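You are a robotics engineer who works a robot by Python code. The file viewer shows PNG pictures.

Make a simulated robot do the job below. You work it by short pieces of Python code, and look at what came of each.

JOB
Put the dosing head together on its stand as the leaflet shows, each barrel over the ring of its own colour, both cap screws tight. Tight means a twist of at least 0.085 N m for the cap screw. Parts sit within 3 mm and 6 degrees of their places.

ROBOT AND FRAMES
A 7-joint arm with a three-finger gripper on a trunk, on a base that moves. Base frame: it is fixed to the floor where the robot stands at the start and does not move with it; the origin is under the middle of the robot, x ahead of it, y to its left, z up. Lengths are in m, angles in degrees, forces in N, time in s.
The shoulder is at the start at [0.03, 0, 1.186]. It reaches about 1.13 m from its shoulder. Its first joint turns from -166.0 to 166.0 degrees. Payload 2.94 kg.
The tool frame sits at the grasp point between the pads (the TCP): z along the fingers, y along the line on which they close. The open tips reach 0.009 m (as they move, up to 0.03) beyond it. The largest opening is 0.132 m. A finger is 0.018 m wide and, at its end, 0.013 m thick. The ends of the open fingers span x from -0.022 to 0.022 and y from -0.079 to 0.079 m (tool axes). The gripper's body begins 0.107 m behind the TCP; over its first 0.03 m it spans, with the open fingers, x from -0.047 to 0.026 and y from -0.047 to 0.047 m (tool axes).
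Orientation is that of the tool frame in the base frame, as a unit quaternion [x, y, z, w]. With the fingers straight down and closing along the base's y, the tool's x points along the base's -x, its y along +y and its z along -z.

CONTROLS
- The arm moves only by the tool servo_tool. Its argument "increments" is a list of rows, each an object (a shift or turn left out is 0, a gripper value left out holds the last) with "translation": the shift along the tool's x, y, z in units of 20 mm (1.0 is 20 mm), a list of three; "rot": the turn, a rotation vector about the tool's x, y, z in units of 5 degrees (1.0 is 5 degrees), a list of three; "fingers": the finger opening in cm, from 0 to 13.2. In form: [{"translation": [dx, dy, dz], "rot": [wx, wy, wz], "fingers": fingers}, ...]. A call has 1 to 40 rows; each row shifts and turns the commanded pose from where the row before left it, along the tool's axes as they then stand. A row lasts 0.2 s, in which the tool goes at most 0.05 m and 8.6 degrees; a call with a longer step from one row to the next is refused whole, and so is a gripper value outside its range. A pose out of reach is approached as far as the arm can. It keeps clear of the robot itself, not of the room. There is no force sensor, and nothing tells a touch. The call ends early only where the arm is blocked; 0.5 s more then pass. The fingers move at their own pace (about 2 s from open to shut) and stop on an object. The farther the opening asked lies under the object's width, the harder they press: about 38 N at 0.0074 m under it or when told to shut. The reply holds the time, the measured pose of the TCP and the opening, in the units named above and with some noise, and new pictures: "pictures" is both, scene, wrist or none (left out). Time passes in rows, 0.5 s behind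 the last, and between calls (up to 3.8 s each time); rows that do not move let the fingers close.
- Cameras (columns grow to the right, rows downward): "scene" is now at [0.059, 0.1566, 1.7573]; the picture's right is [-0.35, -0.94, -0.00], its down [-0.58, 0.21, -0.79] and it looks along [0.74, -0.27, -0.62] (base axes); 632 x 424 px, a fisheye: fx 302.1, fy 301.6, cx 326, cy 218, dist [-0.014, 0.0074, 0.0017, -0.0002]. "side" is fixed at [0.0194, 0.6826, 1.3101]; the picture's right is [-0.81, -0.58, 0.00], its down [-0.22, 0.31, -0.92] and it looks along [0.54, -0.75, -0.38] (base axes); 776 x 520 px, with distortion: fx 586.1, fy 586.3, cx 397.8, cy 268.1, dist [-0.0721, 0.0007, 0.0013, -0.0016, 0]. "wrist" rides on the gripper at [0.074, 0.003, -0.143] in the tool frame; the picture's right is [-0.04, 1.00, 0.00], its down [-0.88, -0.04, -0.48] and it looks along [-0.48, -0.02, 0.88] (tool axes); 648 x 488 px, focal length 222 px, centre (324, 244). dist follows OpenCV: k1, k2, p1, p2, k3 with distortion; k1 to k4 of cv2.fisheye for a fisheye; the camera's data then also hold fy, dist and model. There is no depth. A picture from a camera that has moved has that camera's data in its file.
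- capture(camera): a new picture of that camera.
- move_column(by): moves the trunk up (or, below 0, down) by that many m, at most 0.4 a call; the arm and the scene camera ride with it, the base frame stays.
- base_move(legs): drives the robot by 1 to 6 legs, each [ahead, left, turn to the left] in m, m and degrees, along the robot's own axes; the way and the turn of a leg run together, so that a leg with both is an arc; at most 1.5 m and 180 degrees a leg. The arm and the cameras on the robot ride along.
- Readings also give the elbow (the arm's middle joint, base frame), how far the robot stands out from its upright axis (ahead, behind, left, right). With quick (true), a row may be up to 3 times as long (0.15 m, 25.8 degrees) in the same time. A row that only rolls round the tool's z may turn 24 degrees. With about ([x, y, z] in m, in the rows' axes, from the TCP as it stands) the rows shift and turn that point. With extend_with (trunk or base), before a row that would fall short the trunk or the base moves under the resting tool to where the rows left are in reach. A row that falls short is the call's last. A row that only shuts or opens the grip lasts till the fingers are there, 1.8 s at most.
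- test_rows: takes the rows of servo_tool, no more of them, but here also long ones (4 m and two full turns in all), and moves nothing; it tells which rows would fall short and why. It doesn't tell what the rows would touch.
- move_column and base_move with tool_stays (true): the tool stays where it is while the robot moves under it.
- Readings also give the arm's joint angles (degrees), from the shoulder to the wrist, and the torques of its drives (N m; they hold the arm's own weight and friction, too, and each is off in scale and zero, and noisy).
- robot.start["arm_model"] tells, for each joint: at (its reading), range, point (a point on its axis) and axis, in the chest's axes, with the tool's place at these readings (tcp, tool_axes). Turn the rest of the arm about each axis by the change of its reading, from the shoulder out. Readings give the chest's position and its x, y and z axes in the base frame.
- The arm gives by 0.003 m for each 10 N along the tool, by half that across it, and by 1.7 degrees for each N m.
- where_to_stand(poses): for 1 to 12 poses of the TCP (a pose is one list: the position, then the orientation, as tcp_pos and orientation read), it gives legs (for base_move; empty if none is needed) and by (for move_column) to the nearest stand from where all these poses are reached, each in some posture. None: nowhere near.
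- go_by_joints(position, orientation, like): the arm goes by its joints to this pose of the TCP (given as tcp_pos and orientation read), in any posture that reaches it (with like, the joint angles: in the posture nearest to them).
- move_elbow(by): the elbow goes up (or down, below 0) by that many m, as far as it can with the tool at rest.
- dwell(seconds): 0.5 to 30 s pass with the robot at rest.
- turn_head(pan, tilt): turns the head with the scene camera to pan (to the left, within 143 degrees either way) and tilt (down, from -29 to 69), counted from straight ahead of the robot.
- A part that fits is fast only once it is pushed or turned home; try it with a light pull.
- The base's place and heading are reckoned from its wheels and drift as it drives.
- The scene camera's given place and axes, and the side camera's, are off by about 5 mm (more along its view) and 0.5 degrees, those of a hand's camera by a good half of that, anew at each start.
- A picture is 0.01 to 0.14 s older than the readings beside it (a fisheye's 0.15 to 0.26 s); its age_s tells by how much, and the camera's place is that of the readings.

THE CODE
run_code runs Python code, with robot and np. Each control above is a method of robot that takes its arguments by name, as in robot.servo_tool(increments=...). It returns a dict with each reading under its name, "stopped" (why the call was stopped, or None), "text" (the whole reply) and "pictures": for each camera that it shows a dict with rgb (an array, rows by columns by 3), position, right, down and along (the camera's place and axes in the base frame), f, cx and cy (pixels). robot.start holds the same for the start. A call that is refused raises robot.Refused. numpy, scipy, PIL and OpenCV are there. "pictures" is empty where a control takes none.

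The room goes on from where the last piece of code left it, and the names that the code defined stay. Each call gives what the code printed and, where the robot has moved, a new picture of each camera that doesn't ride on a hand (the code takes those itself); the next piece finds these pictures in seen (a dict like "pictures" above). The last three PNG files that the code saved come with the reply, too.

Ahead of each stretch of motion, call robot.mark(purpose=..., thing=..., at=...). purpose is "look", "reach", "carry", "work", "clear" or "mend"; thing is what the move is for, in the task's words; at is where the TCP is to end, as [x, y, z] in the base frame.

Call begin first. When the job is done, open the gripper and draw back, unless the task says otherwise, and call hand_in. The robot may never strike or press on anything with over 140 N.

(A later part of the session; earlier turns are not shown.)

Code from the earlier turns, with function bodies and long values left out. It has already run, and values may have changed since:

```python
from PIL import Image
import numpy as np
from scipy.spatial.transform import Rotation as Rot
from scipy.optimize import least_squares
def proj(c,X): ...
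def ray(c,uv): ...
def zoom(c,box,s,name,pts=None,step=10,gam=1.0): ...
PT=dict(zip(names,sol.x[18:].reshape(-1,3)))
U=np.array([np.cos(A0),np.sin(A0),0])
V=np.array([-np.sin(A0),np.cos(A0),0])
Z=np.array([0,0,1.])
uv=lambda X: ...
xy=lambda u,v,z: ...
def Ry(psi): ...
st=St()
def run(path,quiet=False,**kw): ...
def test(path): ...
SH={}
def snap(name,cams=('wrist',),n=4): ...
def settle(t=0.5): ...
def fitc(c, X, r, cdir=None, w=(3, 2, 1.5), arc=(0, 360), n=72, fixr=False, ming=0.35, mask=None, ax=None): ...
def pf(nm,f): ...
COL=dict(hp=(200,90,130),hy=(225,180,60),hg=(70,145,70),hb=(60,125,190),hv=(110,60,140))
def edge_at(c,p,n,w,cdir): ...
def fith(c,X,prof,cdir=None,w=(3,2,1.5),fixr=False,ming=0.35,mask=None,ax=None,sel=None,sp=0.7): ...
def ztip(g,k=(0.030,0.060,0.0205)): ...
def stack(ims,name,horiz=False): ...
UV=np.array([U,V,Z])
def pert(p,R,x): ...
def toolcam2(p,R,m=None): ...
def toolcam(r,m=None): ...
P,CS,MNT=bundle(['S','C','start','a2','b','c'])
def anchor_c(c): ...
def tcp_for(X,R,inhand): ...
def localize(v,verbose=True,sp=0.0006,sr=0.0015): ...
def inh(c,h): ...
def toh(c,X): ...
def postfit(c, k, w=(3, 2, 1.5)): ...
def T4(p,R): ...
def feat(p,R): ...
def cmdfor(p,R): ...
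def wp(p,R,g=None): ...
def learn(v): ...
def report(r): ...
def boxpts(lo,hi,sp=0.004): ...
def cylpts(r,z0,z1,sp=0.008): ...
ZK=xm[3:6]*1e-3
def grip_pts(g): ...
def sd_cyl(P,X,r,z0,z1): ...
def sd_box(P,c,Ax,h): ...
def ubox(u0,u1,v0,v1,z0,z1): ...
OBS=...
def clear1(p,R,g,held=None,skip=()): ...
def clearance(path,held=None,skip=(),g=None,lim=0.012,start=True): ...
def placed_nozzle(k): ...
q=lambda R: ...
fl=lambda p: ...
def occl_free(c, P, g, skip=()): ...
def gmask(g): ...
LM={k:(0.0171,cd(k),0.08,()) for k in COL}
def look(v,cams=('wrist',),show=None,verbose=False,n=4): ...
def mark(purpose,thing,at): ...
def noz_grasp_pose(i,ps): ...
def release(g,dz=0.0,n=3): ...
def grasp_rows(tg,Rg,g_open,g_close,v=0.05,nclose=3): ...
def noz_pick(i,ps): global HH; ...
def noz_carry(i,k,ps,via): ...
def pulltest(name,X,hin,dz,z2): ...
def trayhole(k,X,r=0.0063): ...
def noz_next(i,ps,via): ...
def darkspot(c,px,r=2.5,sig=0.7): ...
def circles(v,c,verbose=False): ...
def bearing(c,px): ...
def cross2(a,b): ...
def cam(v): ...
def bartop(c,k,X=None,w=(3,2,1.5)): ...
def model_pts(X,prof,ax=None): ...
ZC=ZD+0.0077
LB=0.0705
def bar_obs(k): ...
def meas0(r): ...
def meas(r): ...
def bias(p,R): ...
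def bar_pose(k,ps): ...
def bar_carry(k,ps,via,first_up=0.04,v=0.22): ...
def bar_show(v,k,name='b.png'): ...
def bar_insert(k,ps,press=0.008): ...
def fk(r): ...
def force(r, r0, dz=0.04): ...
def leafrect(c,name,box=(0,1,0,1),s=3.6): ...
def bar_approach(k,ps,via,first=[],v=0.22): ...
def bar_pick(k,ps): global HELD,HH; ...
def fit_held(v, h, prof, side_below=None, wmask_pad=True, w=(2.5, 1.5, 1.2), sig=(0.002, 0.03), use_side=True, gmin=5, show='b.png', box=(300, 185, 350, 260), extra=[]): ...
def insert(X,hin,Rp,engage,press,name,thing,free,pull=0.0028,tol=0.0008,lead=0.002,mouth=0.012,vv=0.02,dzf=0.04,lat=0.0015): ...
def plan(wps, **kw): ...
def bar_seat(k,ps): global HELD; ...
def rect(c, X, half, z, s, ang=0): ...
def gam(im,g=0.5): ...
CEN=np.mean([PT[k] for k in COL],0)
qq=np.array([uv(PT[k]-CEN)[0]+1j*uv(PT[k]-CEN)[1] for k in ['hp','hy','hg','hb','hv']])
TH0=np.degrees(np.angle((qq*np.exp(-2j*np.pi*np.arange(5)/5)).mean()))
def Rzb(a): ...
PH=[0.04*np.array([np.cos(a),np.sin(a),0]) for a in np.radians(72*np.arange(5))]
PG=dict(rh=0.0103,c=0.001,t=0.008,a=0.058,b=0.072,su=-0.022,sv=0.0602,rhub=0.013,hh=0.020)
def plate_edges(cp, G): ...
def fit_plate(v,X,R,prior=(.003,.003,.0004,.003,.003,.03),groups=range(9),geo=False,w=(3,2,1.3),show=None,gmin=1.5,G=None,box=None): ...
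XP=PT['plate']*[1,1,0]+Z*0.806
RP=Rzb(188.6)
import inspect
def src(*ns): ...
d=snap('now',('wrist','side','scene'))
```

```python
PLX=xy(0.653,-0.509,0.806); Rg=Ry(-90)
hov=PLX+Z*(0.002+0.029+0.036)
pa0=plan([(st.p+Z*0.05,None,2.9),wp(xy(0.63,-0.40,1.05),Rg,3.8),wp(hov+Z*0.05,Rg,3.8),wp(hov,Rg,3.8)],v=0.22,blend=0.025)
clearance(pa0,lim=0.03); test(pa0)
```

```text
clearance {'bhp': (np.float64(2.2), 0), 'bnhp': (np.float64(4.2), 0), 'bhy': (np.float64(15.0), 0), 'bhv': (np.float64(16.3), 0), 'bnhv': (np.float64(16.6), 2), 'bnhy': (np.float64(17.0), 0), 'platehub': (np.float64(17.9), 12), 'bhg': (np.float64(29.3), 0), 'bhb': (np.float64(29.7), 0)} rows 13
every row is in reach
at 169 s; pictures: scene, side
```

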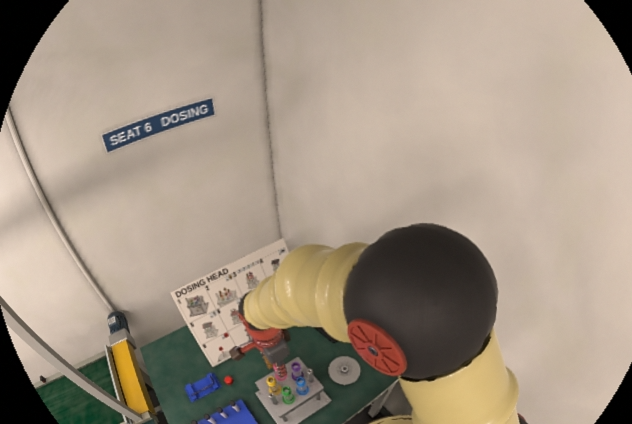

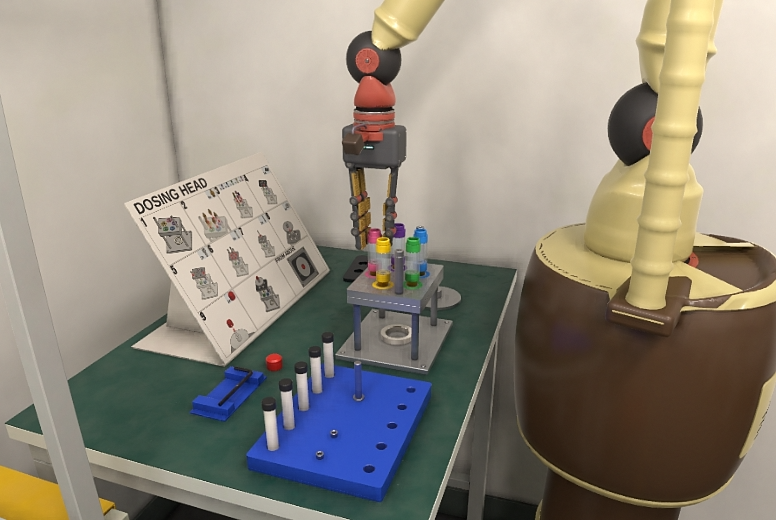

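```python
pa0=plan([(st.p+Z*0.06,None,2.9),wp(xy(0.63,-0.40,1.04),Rg,3.8),wp(hov+Z*0.05,Rg,3.8),wp(hov,Rg,3.8)],v=0.22,blend=0.022)
clearance(pa0,lim=0.02)
mark('reach','top plate',hov-Z*0.036); run(pa0); settle()
c=look('pla',('wrist','side'),show='a.png',verbose=True,n=8)
```

```text
clearance {'bhp': (np.float64(2.2), 0), 'bnhp': (np.float64(4.2), 0), 'bhy': (np.float64(15.0), 0), 'bhv': (np.float64(16.3), 0), 'bnhy': (np.float64(17.0), 0), 'platehub': (np.float64(17.9), 12), 'bnhv': (np.float64(18.3), 0)} rows 13
t=172.5 uvz [ 652.5 -508.9  872.8] err [-0.5  0.1 -0.2] rot [ 0.29 -0.21  0.11] gap 0.038 q [8.2, 24.3, 36.4, 85.7, 0.6, 33.1, 64.1] tq [-0.64, -28.19, -21.78, -8.77, -0.06, -0.34, 0.15] 
t=173.0 uvz [ 652.7 -508.5  872.3] err [-0.3  0.6 -0.7] rot [ 0.29 -0.21  0.11] gap 0.038 q [8.1, 24.3, 36.4, 85.7, 0.6, 33.1, 64.1] tq [0.07, -29.25, -21.95, -8.48, -0.11, -0.25, 0.06] 
dtop [ 484.87 -408.69  804.33] r=52.57 rms=0.15 n=64 px=[103.71  91.59]
loc pla [ 652.75 -509.7   872.21] corr [ 0.02 -1.24 -0.09] [-0.02 -0.01  0.03] sd [0.44 0.35 0.5 ] tilt [0.21 0.28] res 0.16
  seen ['dtop']
at 173 s; pictures: scene, side, a.png
```

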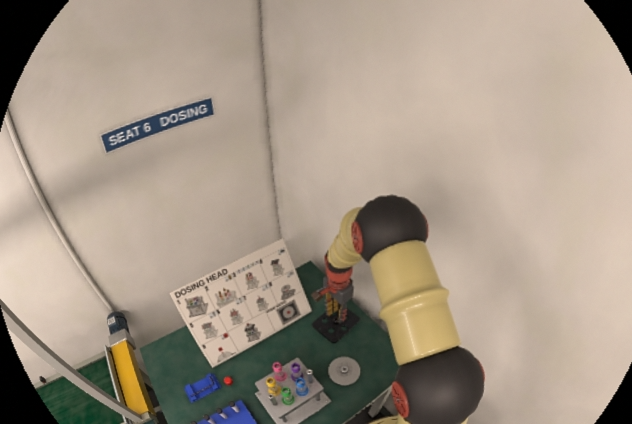

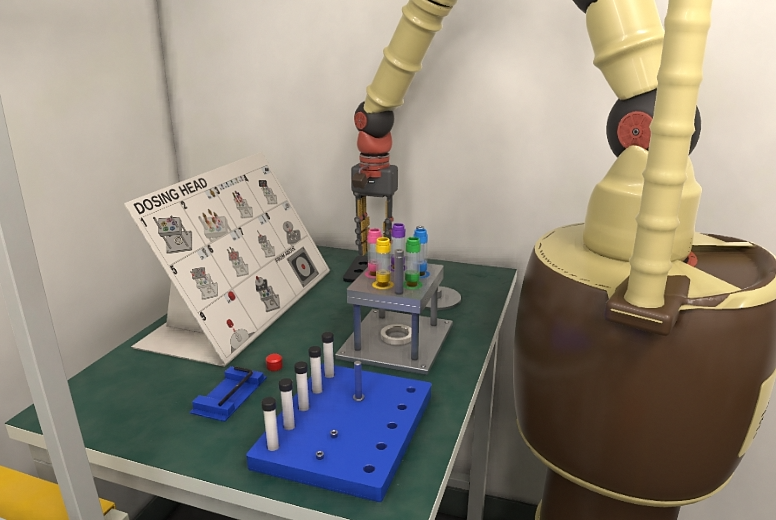

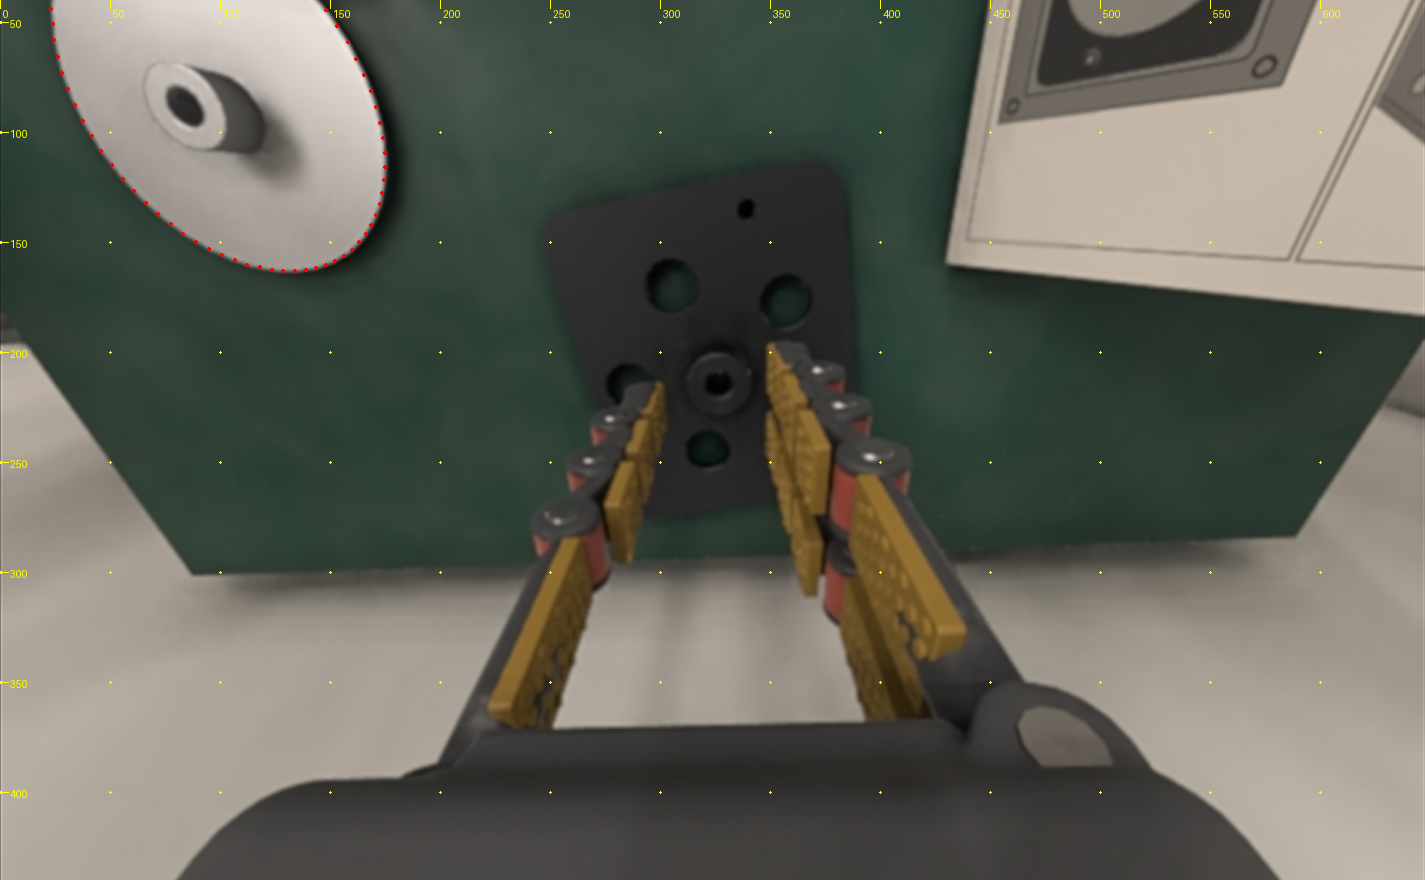

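```python
learn('pla')
c=cam('pla')
c2=dict(c); c2['rgb']=np.clip(c['rgb'].astype(float)*2.8,0,255).astype(np.uint8)
Rp0=Rzb(188.4) if np.allclose(Rzb(0)[:,0],U) else None
print(Rzb(0),U)
fh=fitc(c,PLX+Z*0.020,0.013,None); pf('hub',fh)
fb=fitc(c,PLX+Z*0.020,0.0048,(1,1,1)); pf('bore',fb)
zoom(c2,(240,105,400,285),7,'a.png',pts=list(fh['e'])+list(fb['e']))
Image.fromarray(rect(c2,PLX,0.09,0.806,7)).save('b.png')
```

```text
off [2.55 1.9  0.57] [ 0.17 -0.14  0.48] pred [2.81 2.57 1.35]
[[ 0.9537 -0.3007  0.    ]
 [ 0.3007  0.9537  0.    ]
 [ 0.      0.      1.    ]] [0.9537 0.3007 0.    ]
hub [ 653.91 -507.93  826.  ] r=13.14 rms=0.18 n=59 px=[326.11 214.22]
bore [ 653.92 -507.62  826.  ] r=5.14 rms=0.18 n=61 px=[326.11 213.9 ]
at 173 s; pictures: a.png, b.png
```

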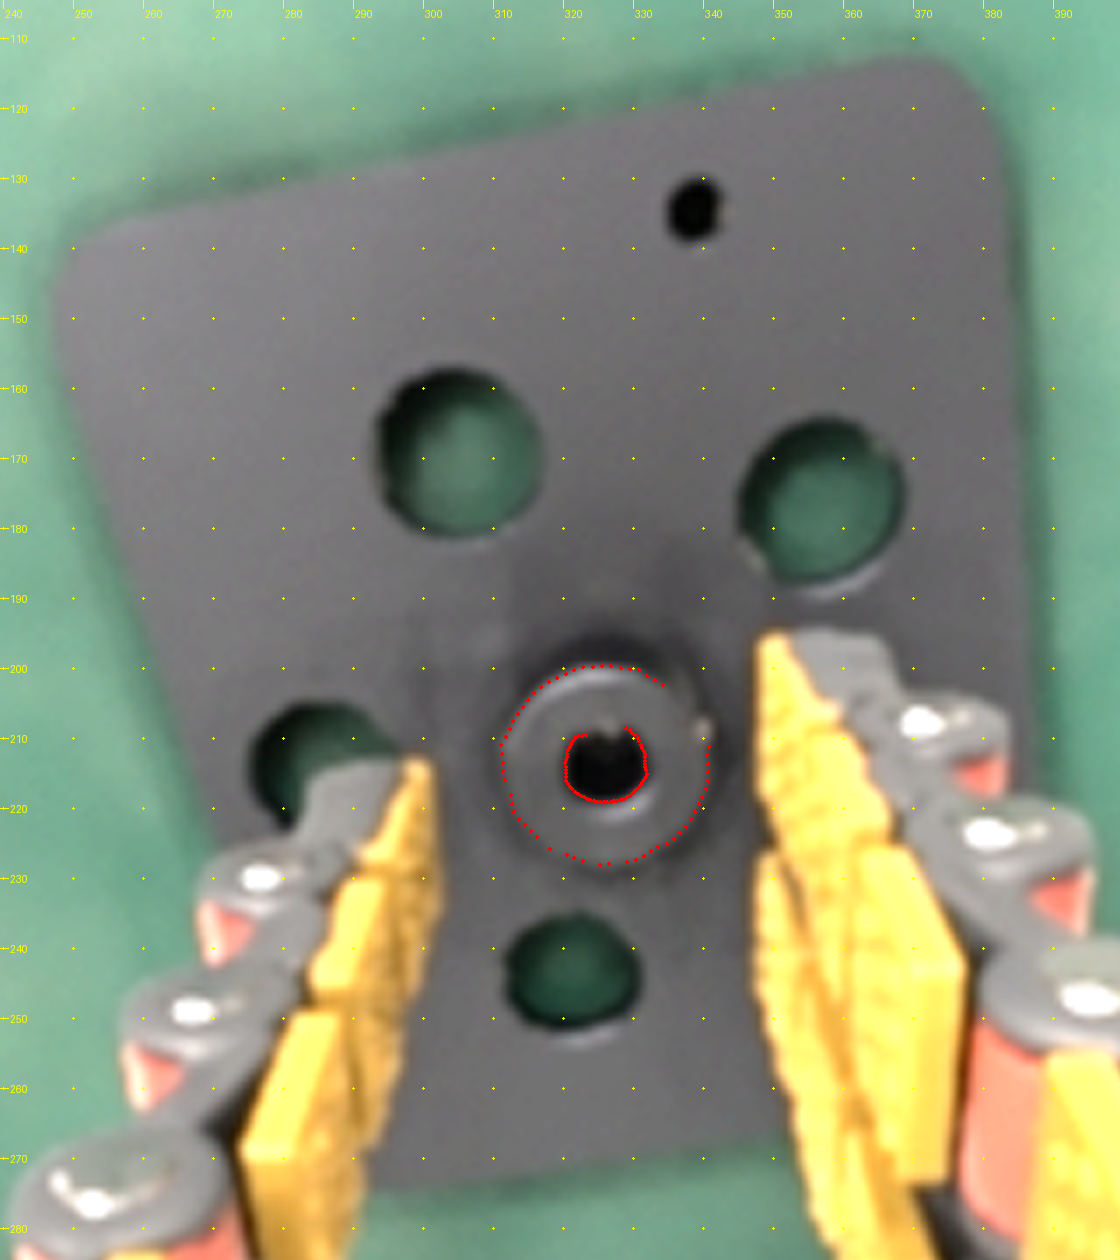

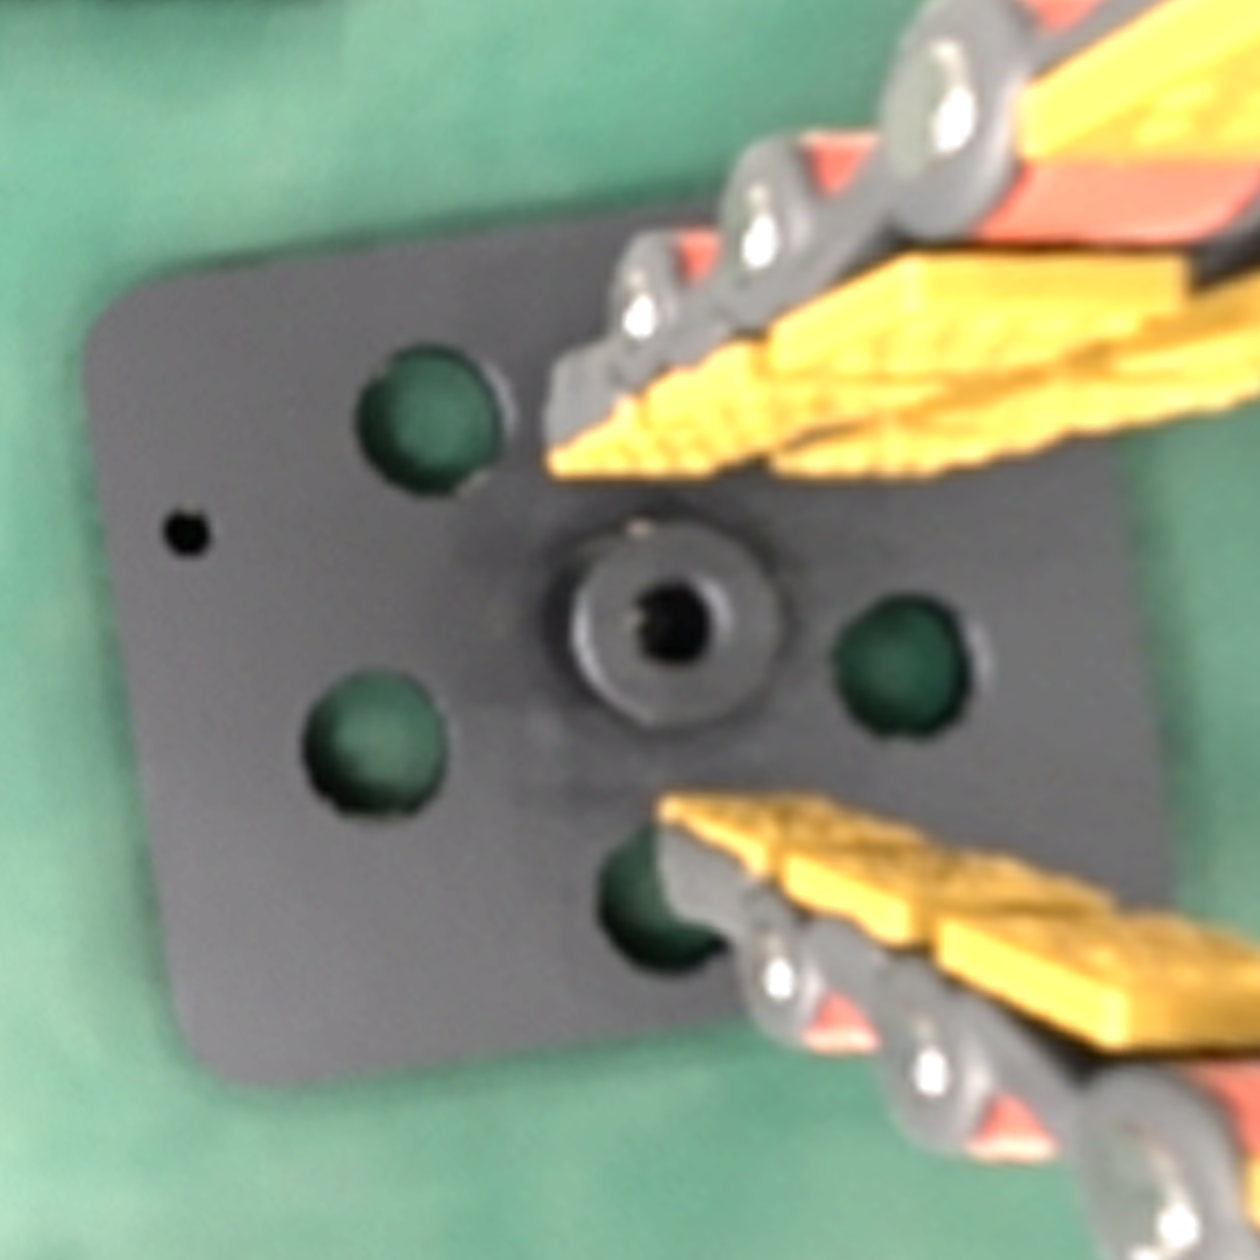

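```python
def fit_plate2(c,X,R,free=(1,1,0,0,0,1),groups=range(5),geo=False,w=(3,2,1.3),show=None,gmin=1.0,G=None,box=None,g=0.038,cdir=None,mask=None,name='',sig=(.003,.003,.003,.03,.03,.03),gain=2.8):
    G=dict(PG if G is None else G); gm=gmask(g); x=np.zeros(9); fr=np.r_[np.array(free,bool),[geo]*3]
    def pose(x): return X+x[:3]@UV,Rot.from_rotvec(x[3:6]@UV).as_matrix()@R
    def full(y): z=np.zeros(9); z[fr]=y; return z
    for ww in w:
        X1,R1=pose(x); P,T,K=plate_edges((c['position']-X1)@R1,G); Pw=X1+P@R1.T; p=proj(c,Pw); t=proj(c,Pw+T@R1.T*1e-4)-p; n=np.c_[t[:,1],-t[:,0]]; n/=np.linalg.norm(n,axis=1)[:,None]
        ok=(p[:,0]>4)&(p[:,0]<643)&(p[:,1]>4)&(p[:,1]<483)&np.isin(K,list(groups)); ok[ok]&=gm[np.int32(p[ok,1]+.5),np.int32(p[ok,0]+.5)]==0
        if mask is not None: ok&=mask(P,K,p)
        P,T,K,p,n=P[ok],T[ok],K[ok],p[ok],n[ok]; Nn=np.cross(T,Z)
        Pd=P+Nn*np.where(K<5,x[6],np.where(K<7,x[7],x[8]))[:,None]
        e,g_,ok=edge_at(c,proj(c,X1+Pd@R1.T),n,ww,cdir); ok&=g_>gmin; P,K,Nn,n,e=P[ok],K[ok],Nn[ok],n[ok],e[ok]
        def res(x):
            X1,R1=pose(x); Pd=P+Nn*np.where(K<5,x[6],np.where(K<7,x[7],x[8]))[:,None]
            return np.sum((proj(c,X1+Pd@R1.T)-e)*n,1)
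        def f(y):
            x=full(y); r=res(x); r=np.sign(r)*0.3*np.sqrt(np.log1p((r/0.3)**2))
            return np.r_[r,0.6*x[:6]/np.array(sig),0.6*x[6:]/0.002]
        s=least_squares(f,x[fr],x_scale=1e-3); x=full(s.x)
    X1,R1=pose(x); ang=np.degrees(np.arctan2(R1[:,0]@V,R1[:,0]@U)); r=res(x)
    print(name,'plate',np.round(uv(X1)*1000,2),'angle %.2f'%ang,'tilt',np.round(np.degrees(uv(R1[:,2])[:2]),2),'geo',np.round(x[6:]*1000,2),'n',np.bincount(K),'rms %.2f'%(np.median(np.abs(r))*1.48))
    if show:
        c2=dict(c); c2['rgb']=np.clip(c['rgb'].astype(float)*gain,0,255).astype(np.uint8)
        lo=np.int32(e.min(0)-8); hi=np.int32(e.max(0)+8); Pd=P+Nn*np.where(K<5,x[6],np.where(K<7,x[7],x[8]))[:,None]
        zoom(c2,box or (*lo,*hi),min(10,1300/(hi-lo).max()),show,pts=proj(c,X1+Pd@R1.T))
    return X1,R1
X1,R1=fit_plate2(c,PLX,Rzb(188.4),geo=True,show='a.png')
X2,R2=fit_plate2(c,PLX,Rzb(188.4),geo=True,groups=range(9),show='b.png')
for X_ in (X1,X2):
    d=ray(c,fh['px']); d=np.ravel(d); t=((X_-c['position'])[:2]@d[:2])/(d[:2]@d[:2]); print('hub top',uv(c['position']+d*t)*1000)
sh=fitc(c,X1+R1@[-0.0222,-0.0601,0],0.003,(1,1,1)); pf('screwhole',sh); print((sh['X']-X1)@R1*1000)
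```

```text
plate [ 654.42 -509.73  806.  ] angle -171.37 tilt [0. 0.] geo [0.95 0.   0.  ] n [19 39  0 38 39] rms 0.71
 plate [ 654.06 -509.44  806.  ] angle -171.63 tilt [0. 0.] geo [0.93 0.45 0.94] n [19 39  0 39 39 19 22 22 36] rms 0.54
hub top [ 653.8891 -509.7235  821.205 ]
hub top [ 653.8918 -509.4413  821.9587]
screwhole [ 666.75 -445.68  806.  ] r=3.14 rms=0.17 n=65 px=[338.73 134.65]
[-21.8034 -61.4695   0.    ]
at 173 s; pictures: a.png, b.png
```

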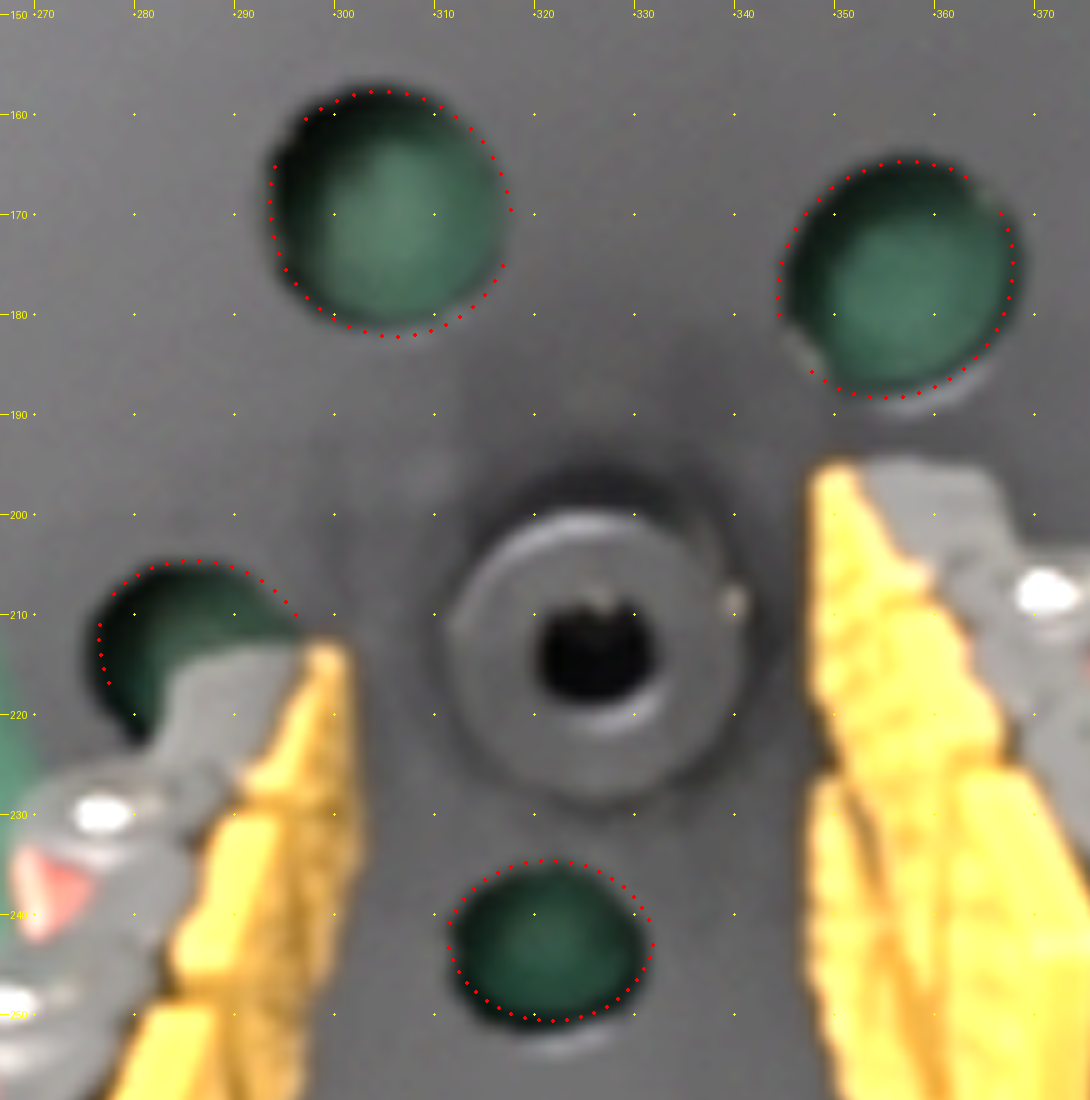

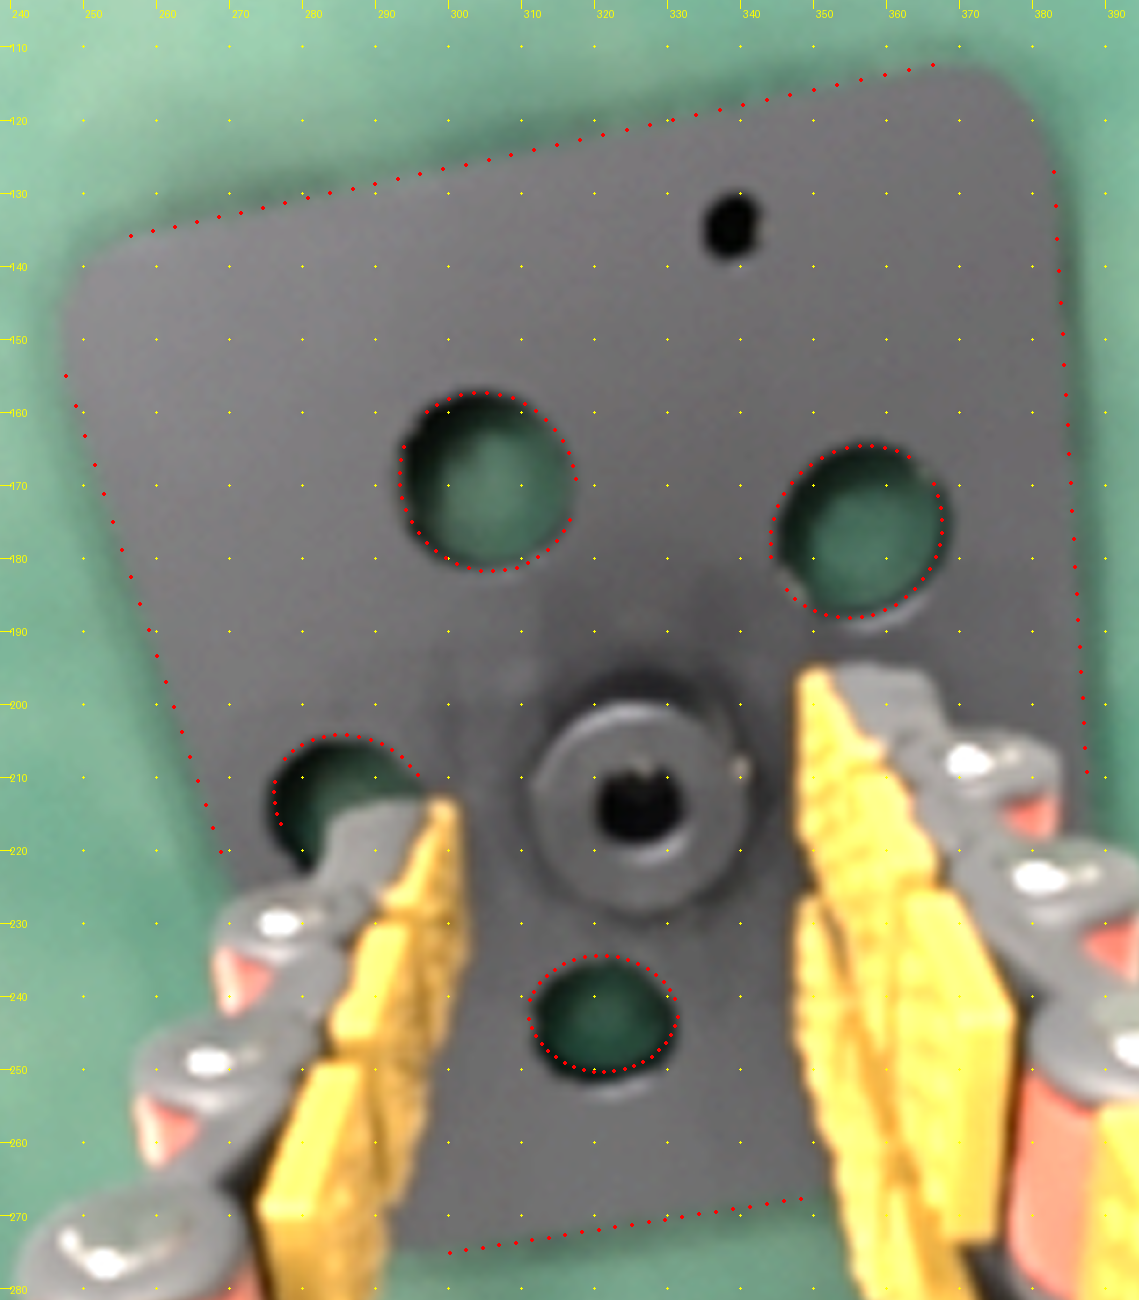

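```python
X1,R1=fit_plate2(c,X1,R1,free=(1,1,1,0,0,1),geo=True,show='a.png',sig=(.003,.003,.01,.03,.03,.03))
X1,R1=fit_plate2(c,X1,R1,free=(1,1,1,0,0,1),geo=True,show='a.png',sig=(.003,.003,.01,.03,.03,.03))
print([ (k,np.round((PT[k]-CEN)@UV.T*1000,2)) for k in ['hp','hy','hg','hb','hv','postL','postR']])
cs=dict(CS['S']); cs['rgb']=SH['pla']['side']['rgb']
P=np.array([[a*0.058,b*0.072,z] for a in(-1,1) for b in (-1,1) for z in (0,-0.008)])
s0=cam('S')
stack([zoom(cs,(335,240,395,295),14,None,pts=proj(cs,X1+P@R1.T),gam=0.6),zoom(s0,(335,240,395,295),14,None,pts=proj(cs,X1+P@R1.T),gam=0.6)],'b.png',True)
for v in SH:
    if v in CS and 'wrist' in SH[v]:
        cc=cam(v); p=proj(cc,X1)[0]
        if 20<p[0]<630 and 20<p[1]<370: print(v,np.round(p),np.round(np.linalg.norm(cc['position']-X1),2),end='; ')
```

```text
plate [ 654.29 -508.49  810.76] angle -171.52 tilt [0. 0.] geo [0.88 0.   0.  ] n [19 39  0 39 38] rms 0.37
 plate [ 654.29 -508.47  810.82] angle -171.53 tilt [0. 0.] geo [0.88 0.   0.  ] n [19 39  0 39 38] rms 0.38
[('hp', array([40.  ,  0.09, -0.  ])), ('hy', array([12.28, 38.08,  0.01])), ('hg', array([-32.43,  23.45,   0.02])), ('hb', array([-32.29, -23.59,  -0.02])), ('hv', array([ 12.44, -38.02,  -0.01])), ('postL', array([-22.38,  60.27,  71.27])), ('postR', array([-22.11, -59.98,  71.26]))]
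start [358. 302.] 0.64; a2 [240. 273.] 0.52; b [110. 301.] 0.62; c [ 25. 362.] 0.59; f [ 52. 343.] 0.6; g [179. 273.] 0.45; h [174. 275.] 0.44; i [171. 279.] 0.44; j [171. 280.] 0.43; k [171. 280.] 0.43; l [170. 280.] 0.43; n2c [148. 261.] 0.46; n2d1 [143. 264.] 0.45; n2d2 [139. 267.] 0.45; n2d3 [139. 267.] 0.45; n3c [221. 334.] 0.51; n3d1 [218. 339.] 0.51; n3d2 [217. 342.] 0.5; n3d3 [217. 343.] 0.5; n5c [287. 341.] 0.49; n5d1 [288. 347.] 0.49; n5d2 [287. 350.] 0.48; n5d3 [287. 351.] 0.48; n4c [484. 306.] 0.51; n4d1 [486. 313.] 0.5; n4d2 [490. 317.] 0.5; n4d3 [490. 317.] 0.5; n4e [458. 280.] 0.56; m0 [381. 189.] 0.4; bva [597.  59.] 0.32; bvc [460. 254.] 0.48; bvd1 [465. 258.] 0.47; bvd2 [467. 260.] 0.47; bvd3 [466. 259.] 0.47; bve [466. 260.] 0.47; bvf [466. 259.] 0.47; bvg [467. 260.] 0.47; bba [256. 352.] 0.41; bbb [250. 369.] 0.39; bbc [279. 321.] 0.53; bbd1 [277. 323.] 0.52; bbd2 [276. 325.] 0.51; bbd3 [277. 324.] 0.52; bbg [276. 325.] 0.51; bga [281. 302.] 0.33; bgb [279. 322.] 0.3; bgc [442. 305.] 0.55; bgd1 [445. 310.] 0.54; bgd2 [445. 313.] 0.54; byc [218. 307.] 0.54; byd1 [215. 311.] 0.54; byd2 [214. 313.] 0.53; bpc [380. 314.] 0.51; bpd1 [383. 316.] 0.51; bpd2 [383. 319.] 0.5; pla [326. 209.] 0.21;
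at 173 s; pictures: a.png, b.png
```

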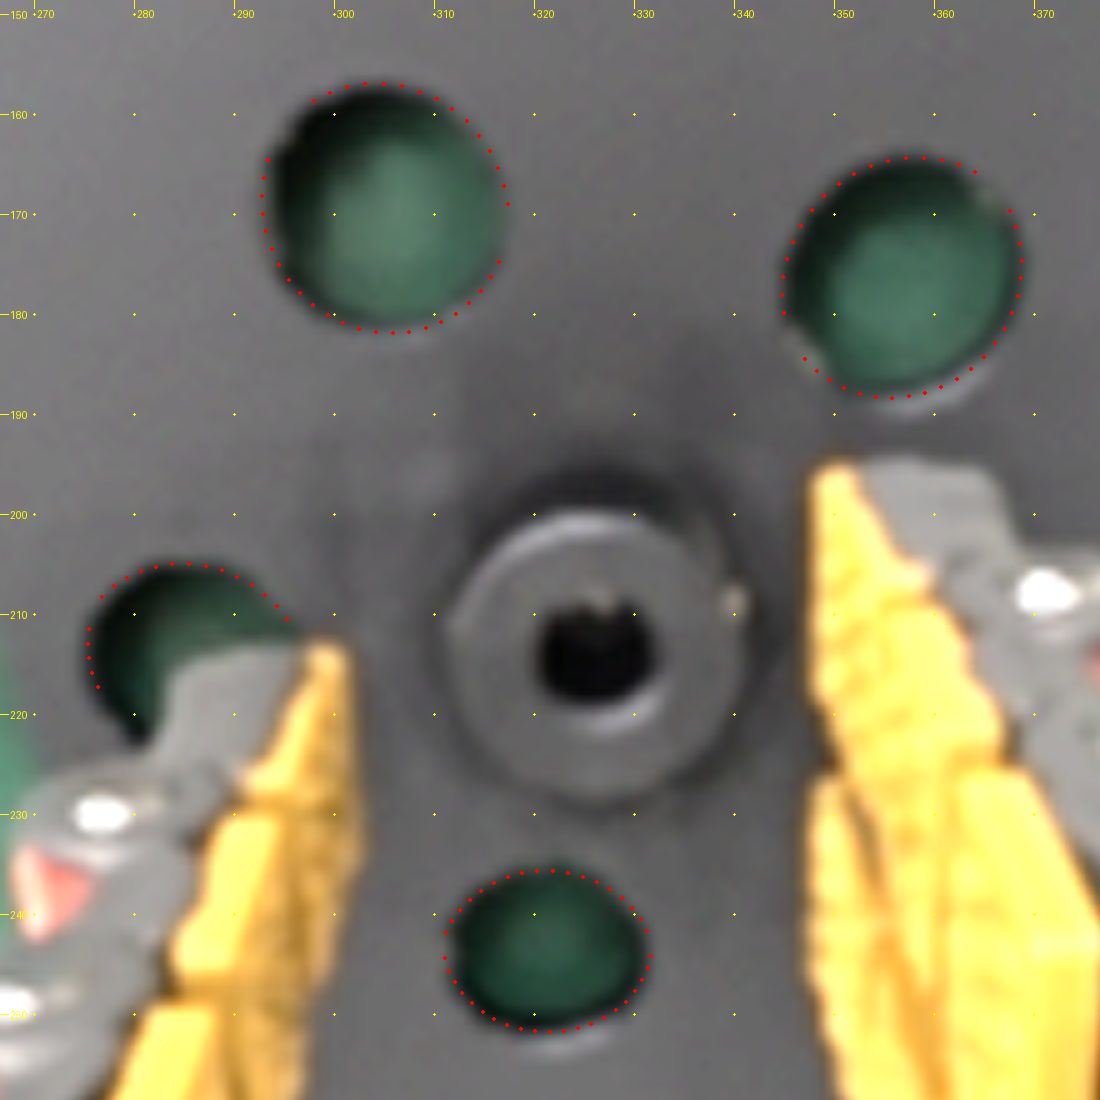

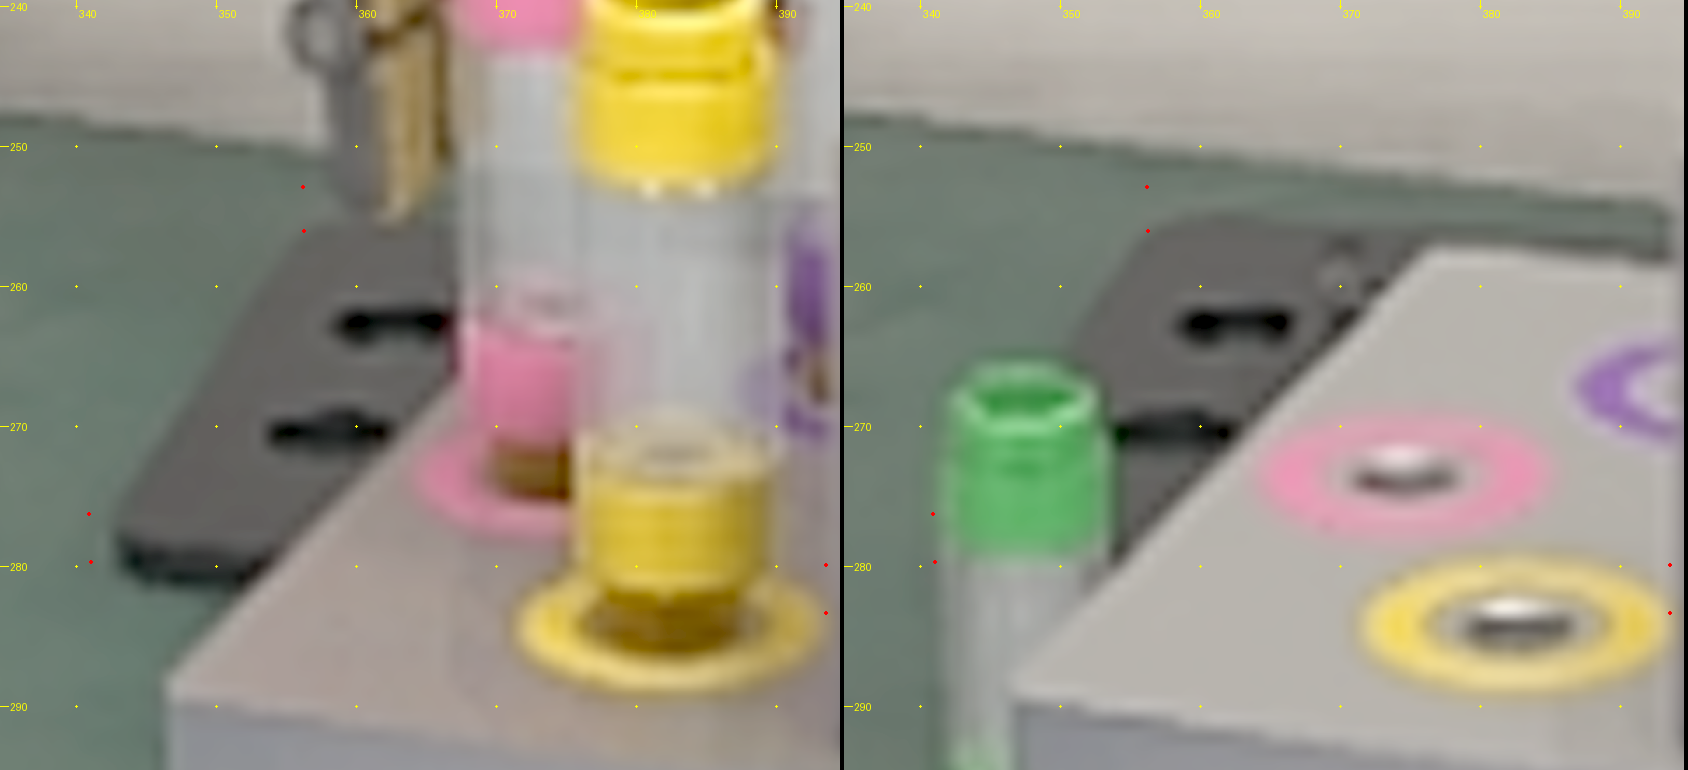

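```python
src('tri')
Xs=sh['X']; Xh=fh['X']
for nm,X_,px0 in [('screw',Xs,sh['px']),('hub',Xh,fb['px'])]:
  for v in ['m0','bva','bga','bgb','bba','g']:
    cc=cam(v); p=proj(cc,X_)[0]
    try:
        q=darkspot(cc,p,2.5); d1=np.ravel(ray(c,px0)); d2=np.ravel(ray(cc,q)); t=np.linalg.lstsq(np.c_[d1,-d2],cc['position']-c['position'],rcond=None)[0]
        A_=c['position']+d1*t[0]; B_=cc['position']+d2*t[1]; print(nm,v,np.round(q-p,2),np.round(uv(A_)*1000,1),'miss',round(np.linalg.norm(A_-B_)*1000,1))
    except Exception as e: print(nm,v,e)
g=0.038; zt=ztip(g,ZK); Pt=np.array([[x,y,zt] for x in (-.022,.022) for y in (g/2,g/2+.013)]+[[x,-y,zt] for x in (-.009,.009) for y in (g/2,g/2+.013)])
zoom(cs,(345,215,400,265),18,'a.png',pts=proj(cs,c['tp']+Pt@c['tR'].T),gam=0.7)
ims=[]
for v in ['m0','bga','bgb']:
    cc=dict(cam(v)); cc['rgb']=np.clip(cc['rgb']*2.2,0,255).astype(np.uint8); p=np.int32(proj(cc,X1)[0]); ims.append(zoom(cc,(p[0]-45,p[1]-35,p[0]+45,p[1]+35),6,None,pts=proj(cc,np.array([Xs,Xh]))))
stack(ims,'b.png',True)
```

```text
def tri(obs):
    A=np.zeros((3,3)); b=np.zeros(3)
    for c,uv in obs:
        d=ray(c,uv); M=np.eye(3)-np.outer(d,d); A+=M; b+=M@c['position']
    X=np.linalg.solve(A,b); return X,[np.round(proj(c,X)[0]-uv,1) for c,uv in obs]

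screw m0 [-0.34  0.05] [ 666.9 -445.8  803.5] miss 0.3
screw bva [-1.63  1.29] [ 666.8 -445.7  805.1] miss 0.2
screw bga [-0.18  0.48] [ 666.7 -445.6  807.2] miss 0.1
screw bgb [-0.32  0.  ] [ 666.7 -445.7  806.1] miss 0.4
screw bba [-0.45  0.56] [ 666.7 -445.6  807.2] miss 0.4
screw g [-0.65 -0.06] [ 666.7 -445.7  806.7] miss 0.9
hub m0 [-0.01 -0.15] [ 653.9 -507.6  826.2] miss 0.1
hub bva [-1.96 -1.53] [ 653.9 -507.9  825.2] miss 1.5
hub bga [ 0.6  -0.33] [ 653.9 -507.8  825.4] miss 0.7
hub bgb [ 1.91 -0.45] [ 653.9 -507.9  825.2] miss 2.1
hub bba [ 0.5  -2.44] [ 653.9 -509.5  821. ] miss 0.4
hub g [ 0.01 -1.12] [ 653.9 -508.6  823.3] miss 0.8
at 173 s; pictures: a.png, b.png
```

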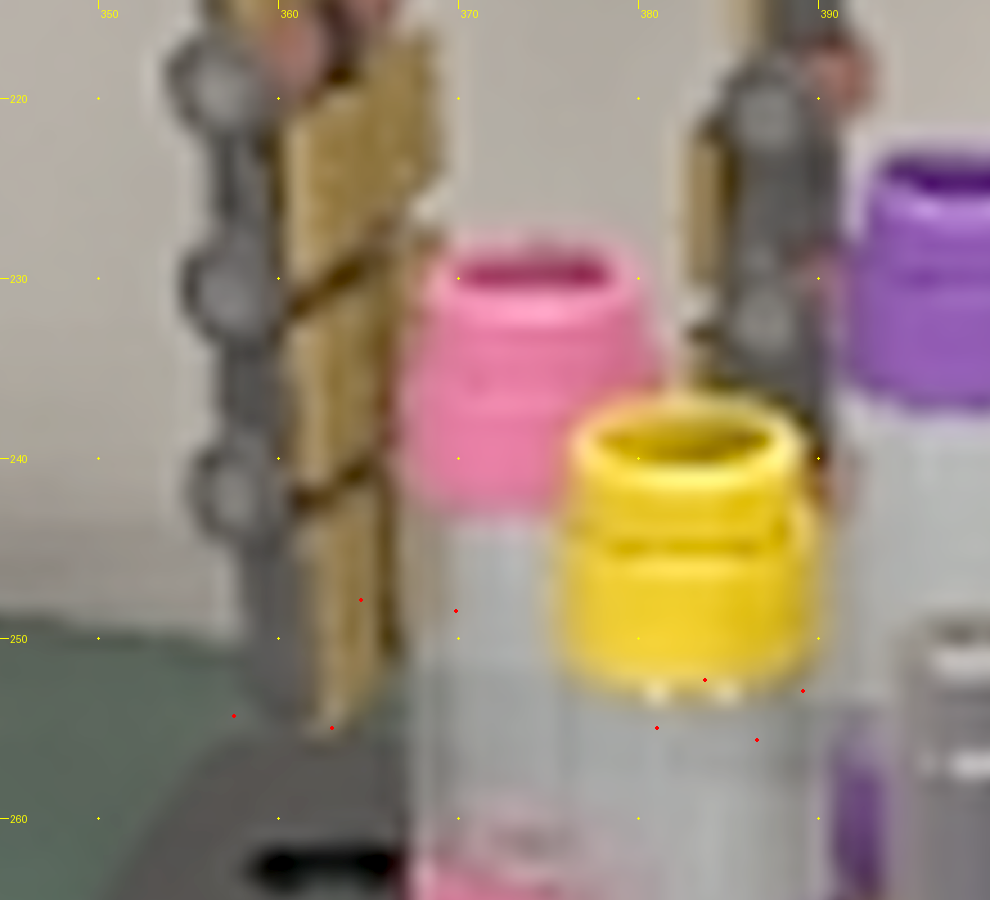

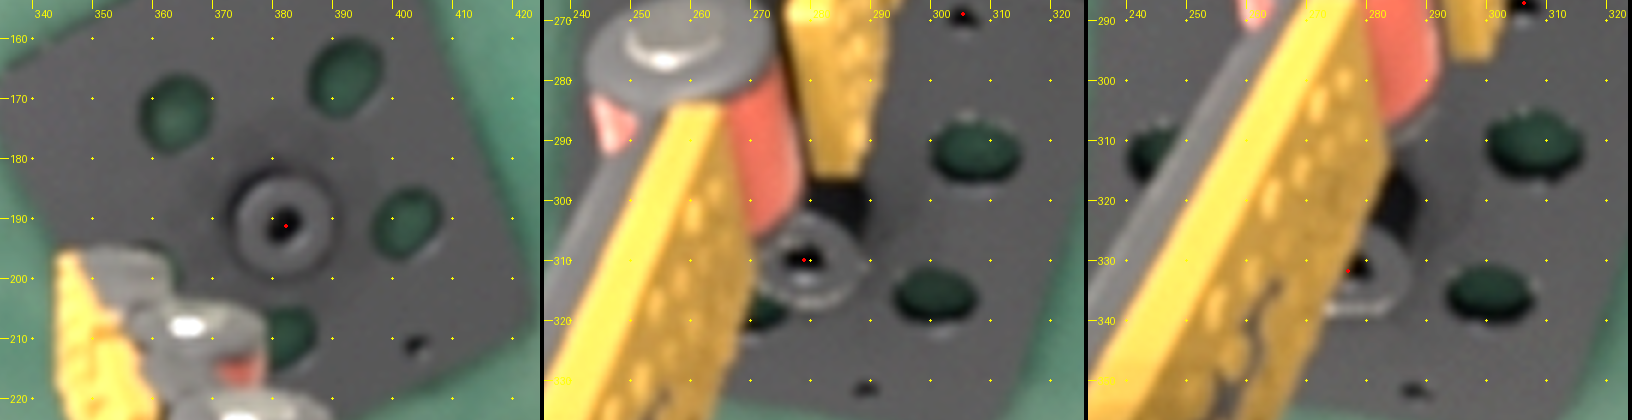

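```python
HUB=xy(0.6539,-0.5082,0.826); print(ztip(0.026,ZK),ztip(0.038,ZK))
hin=np.array([0,0.0003,0.0115]); tg=tcp_for(HUB,Rg,hin)
OBS['platehub']=('c',HUB,0.013,0.7995,0.826); OBS['plate']=('c',HUB,0.095,0.7995,0.806)
pa=grasp_rows(tg,Rg,3.8,1.7,v=0.06); clearance(pa[:-3])
mark('reach','top plate',tg); run(pa)
c=look('plb',('wrist','side'),show='a.png',n=8)
fh=fitc(c,HUB,0.013,None); pf('hub',fh); fb=fitc(c,HUB,0.0048,(1,1,1)); pf('bore',fb); print(toh(c,fb['X'])*1000)
```

```text
0.02977725647073301 0.030060679374340343
  clearance {'plate': (np.float64(1.4), 4), 'platehub': (np.float64(5.8), 2), 'table': (np.float64(9.4), 4)} rows 5
t=175.7 uvz [ 654.  -506.4  837.9] err [0.4 1.8 0.4] rot [-0.23  0.12  0.2 ] gap 0.0252 q [7.7, 27.7, 37.6, 84.0, -0.3, 30.5, 65.3] tq [0.86, -27.97, -20.47, -7.09, -0.27, 0.15, 0.07] 
loc plb [ 654.19 -507.17  837.62] corr [ 0.2  -0.73 -0.28] [-0.01 -0.02  0.02] sd [0.52 0.37 0.53] tilt [-0.1  -0.24] res 0.21
  seen ['dtop']
hub [ 654.58 -508.4   826.  ] r=13.42 rms=0.21 n=33 px=[325.74 234.04]
bore [ 654.58 -508.34  826.  ] r=4.88 rms=0.23 n=56 px=[325.73 233.96]
[-1.1129  0.4086 11.6229]
at 176 s; pictures: scene, side, a.png
```

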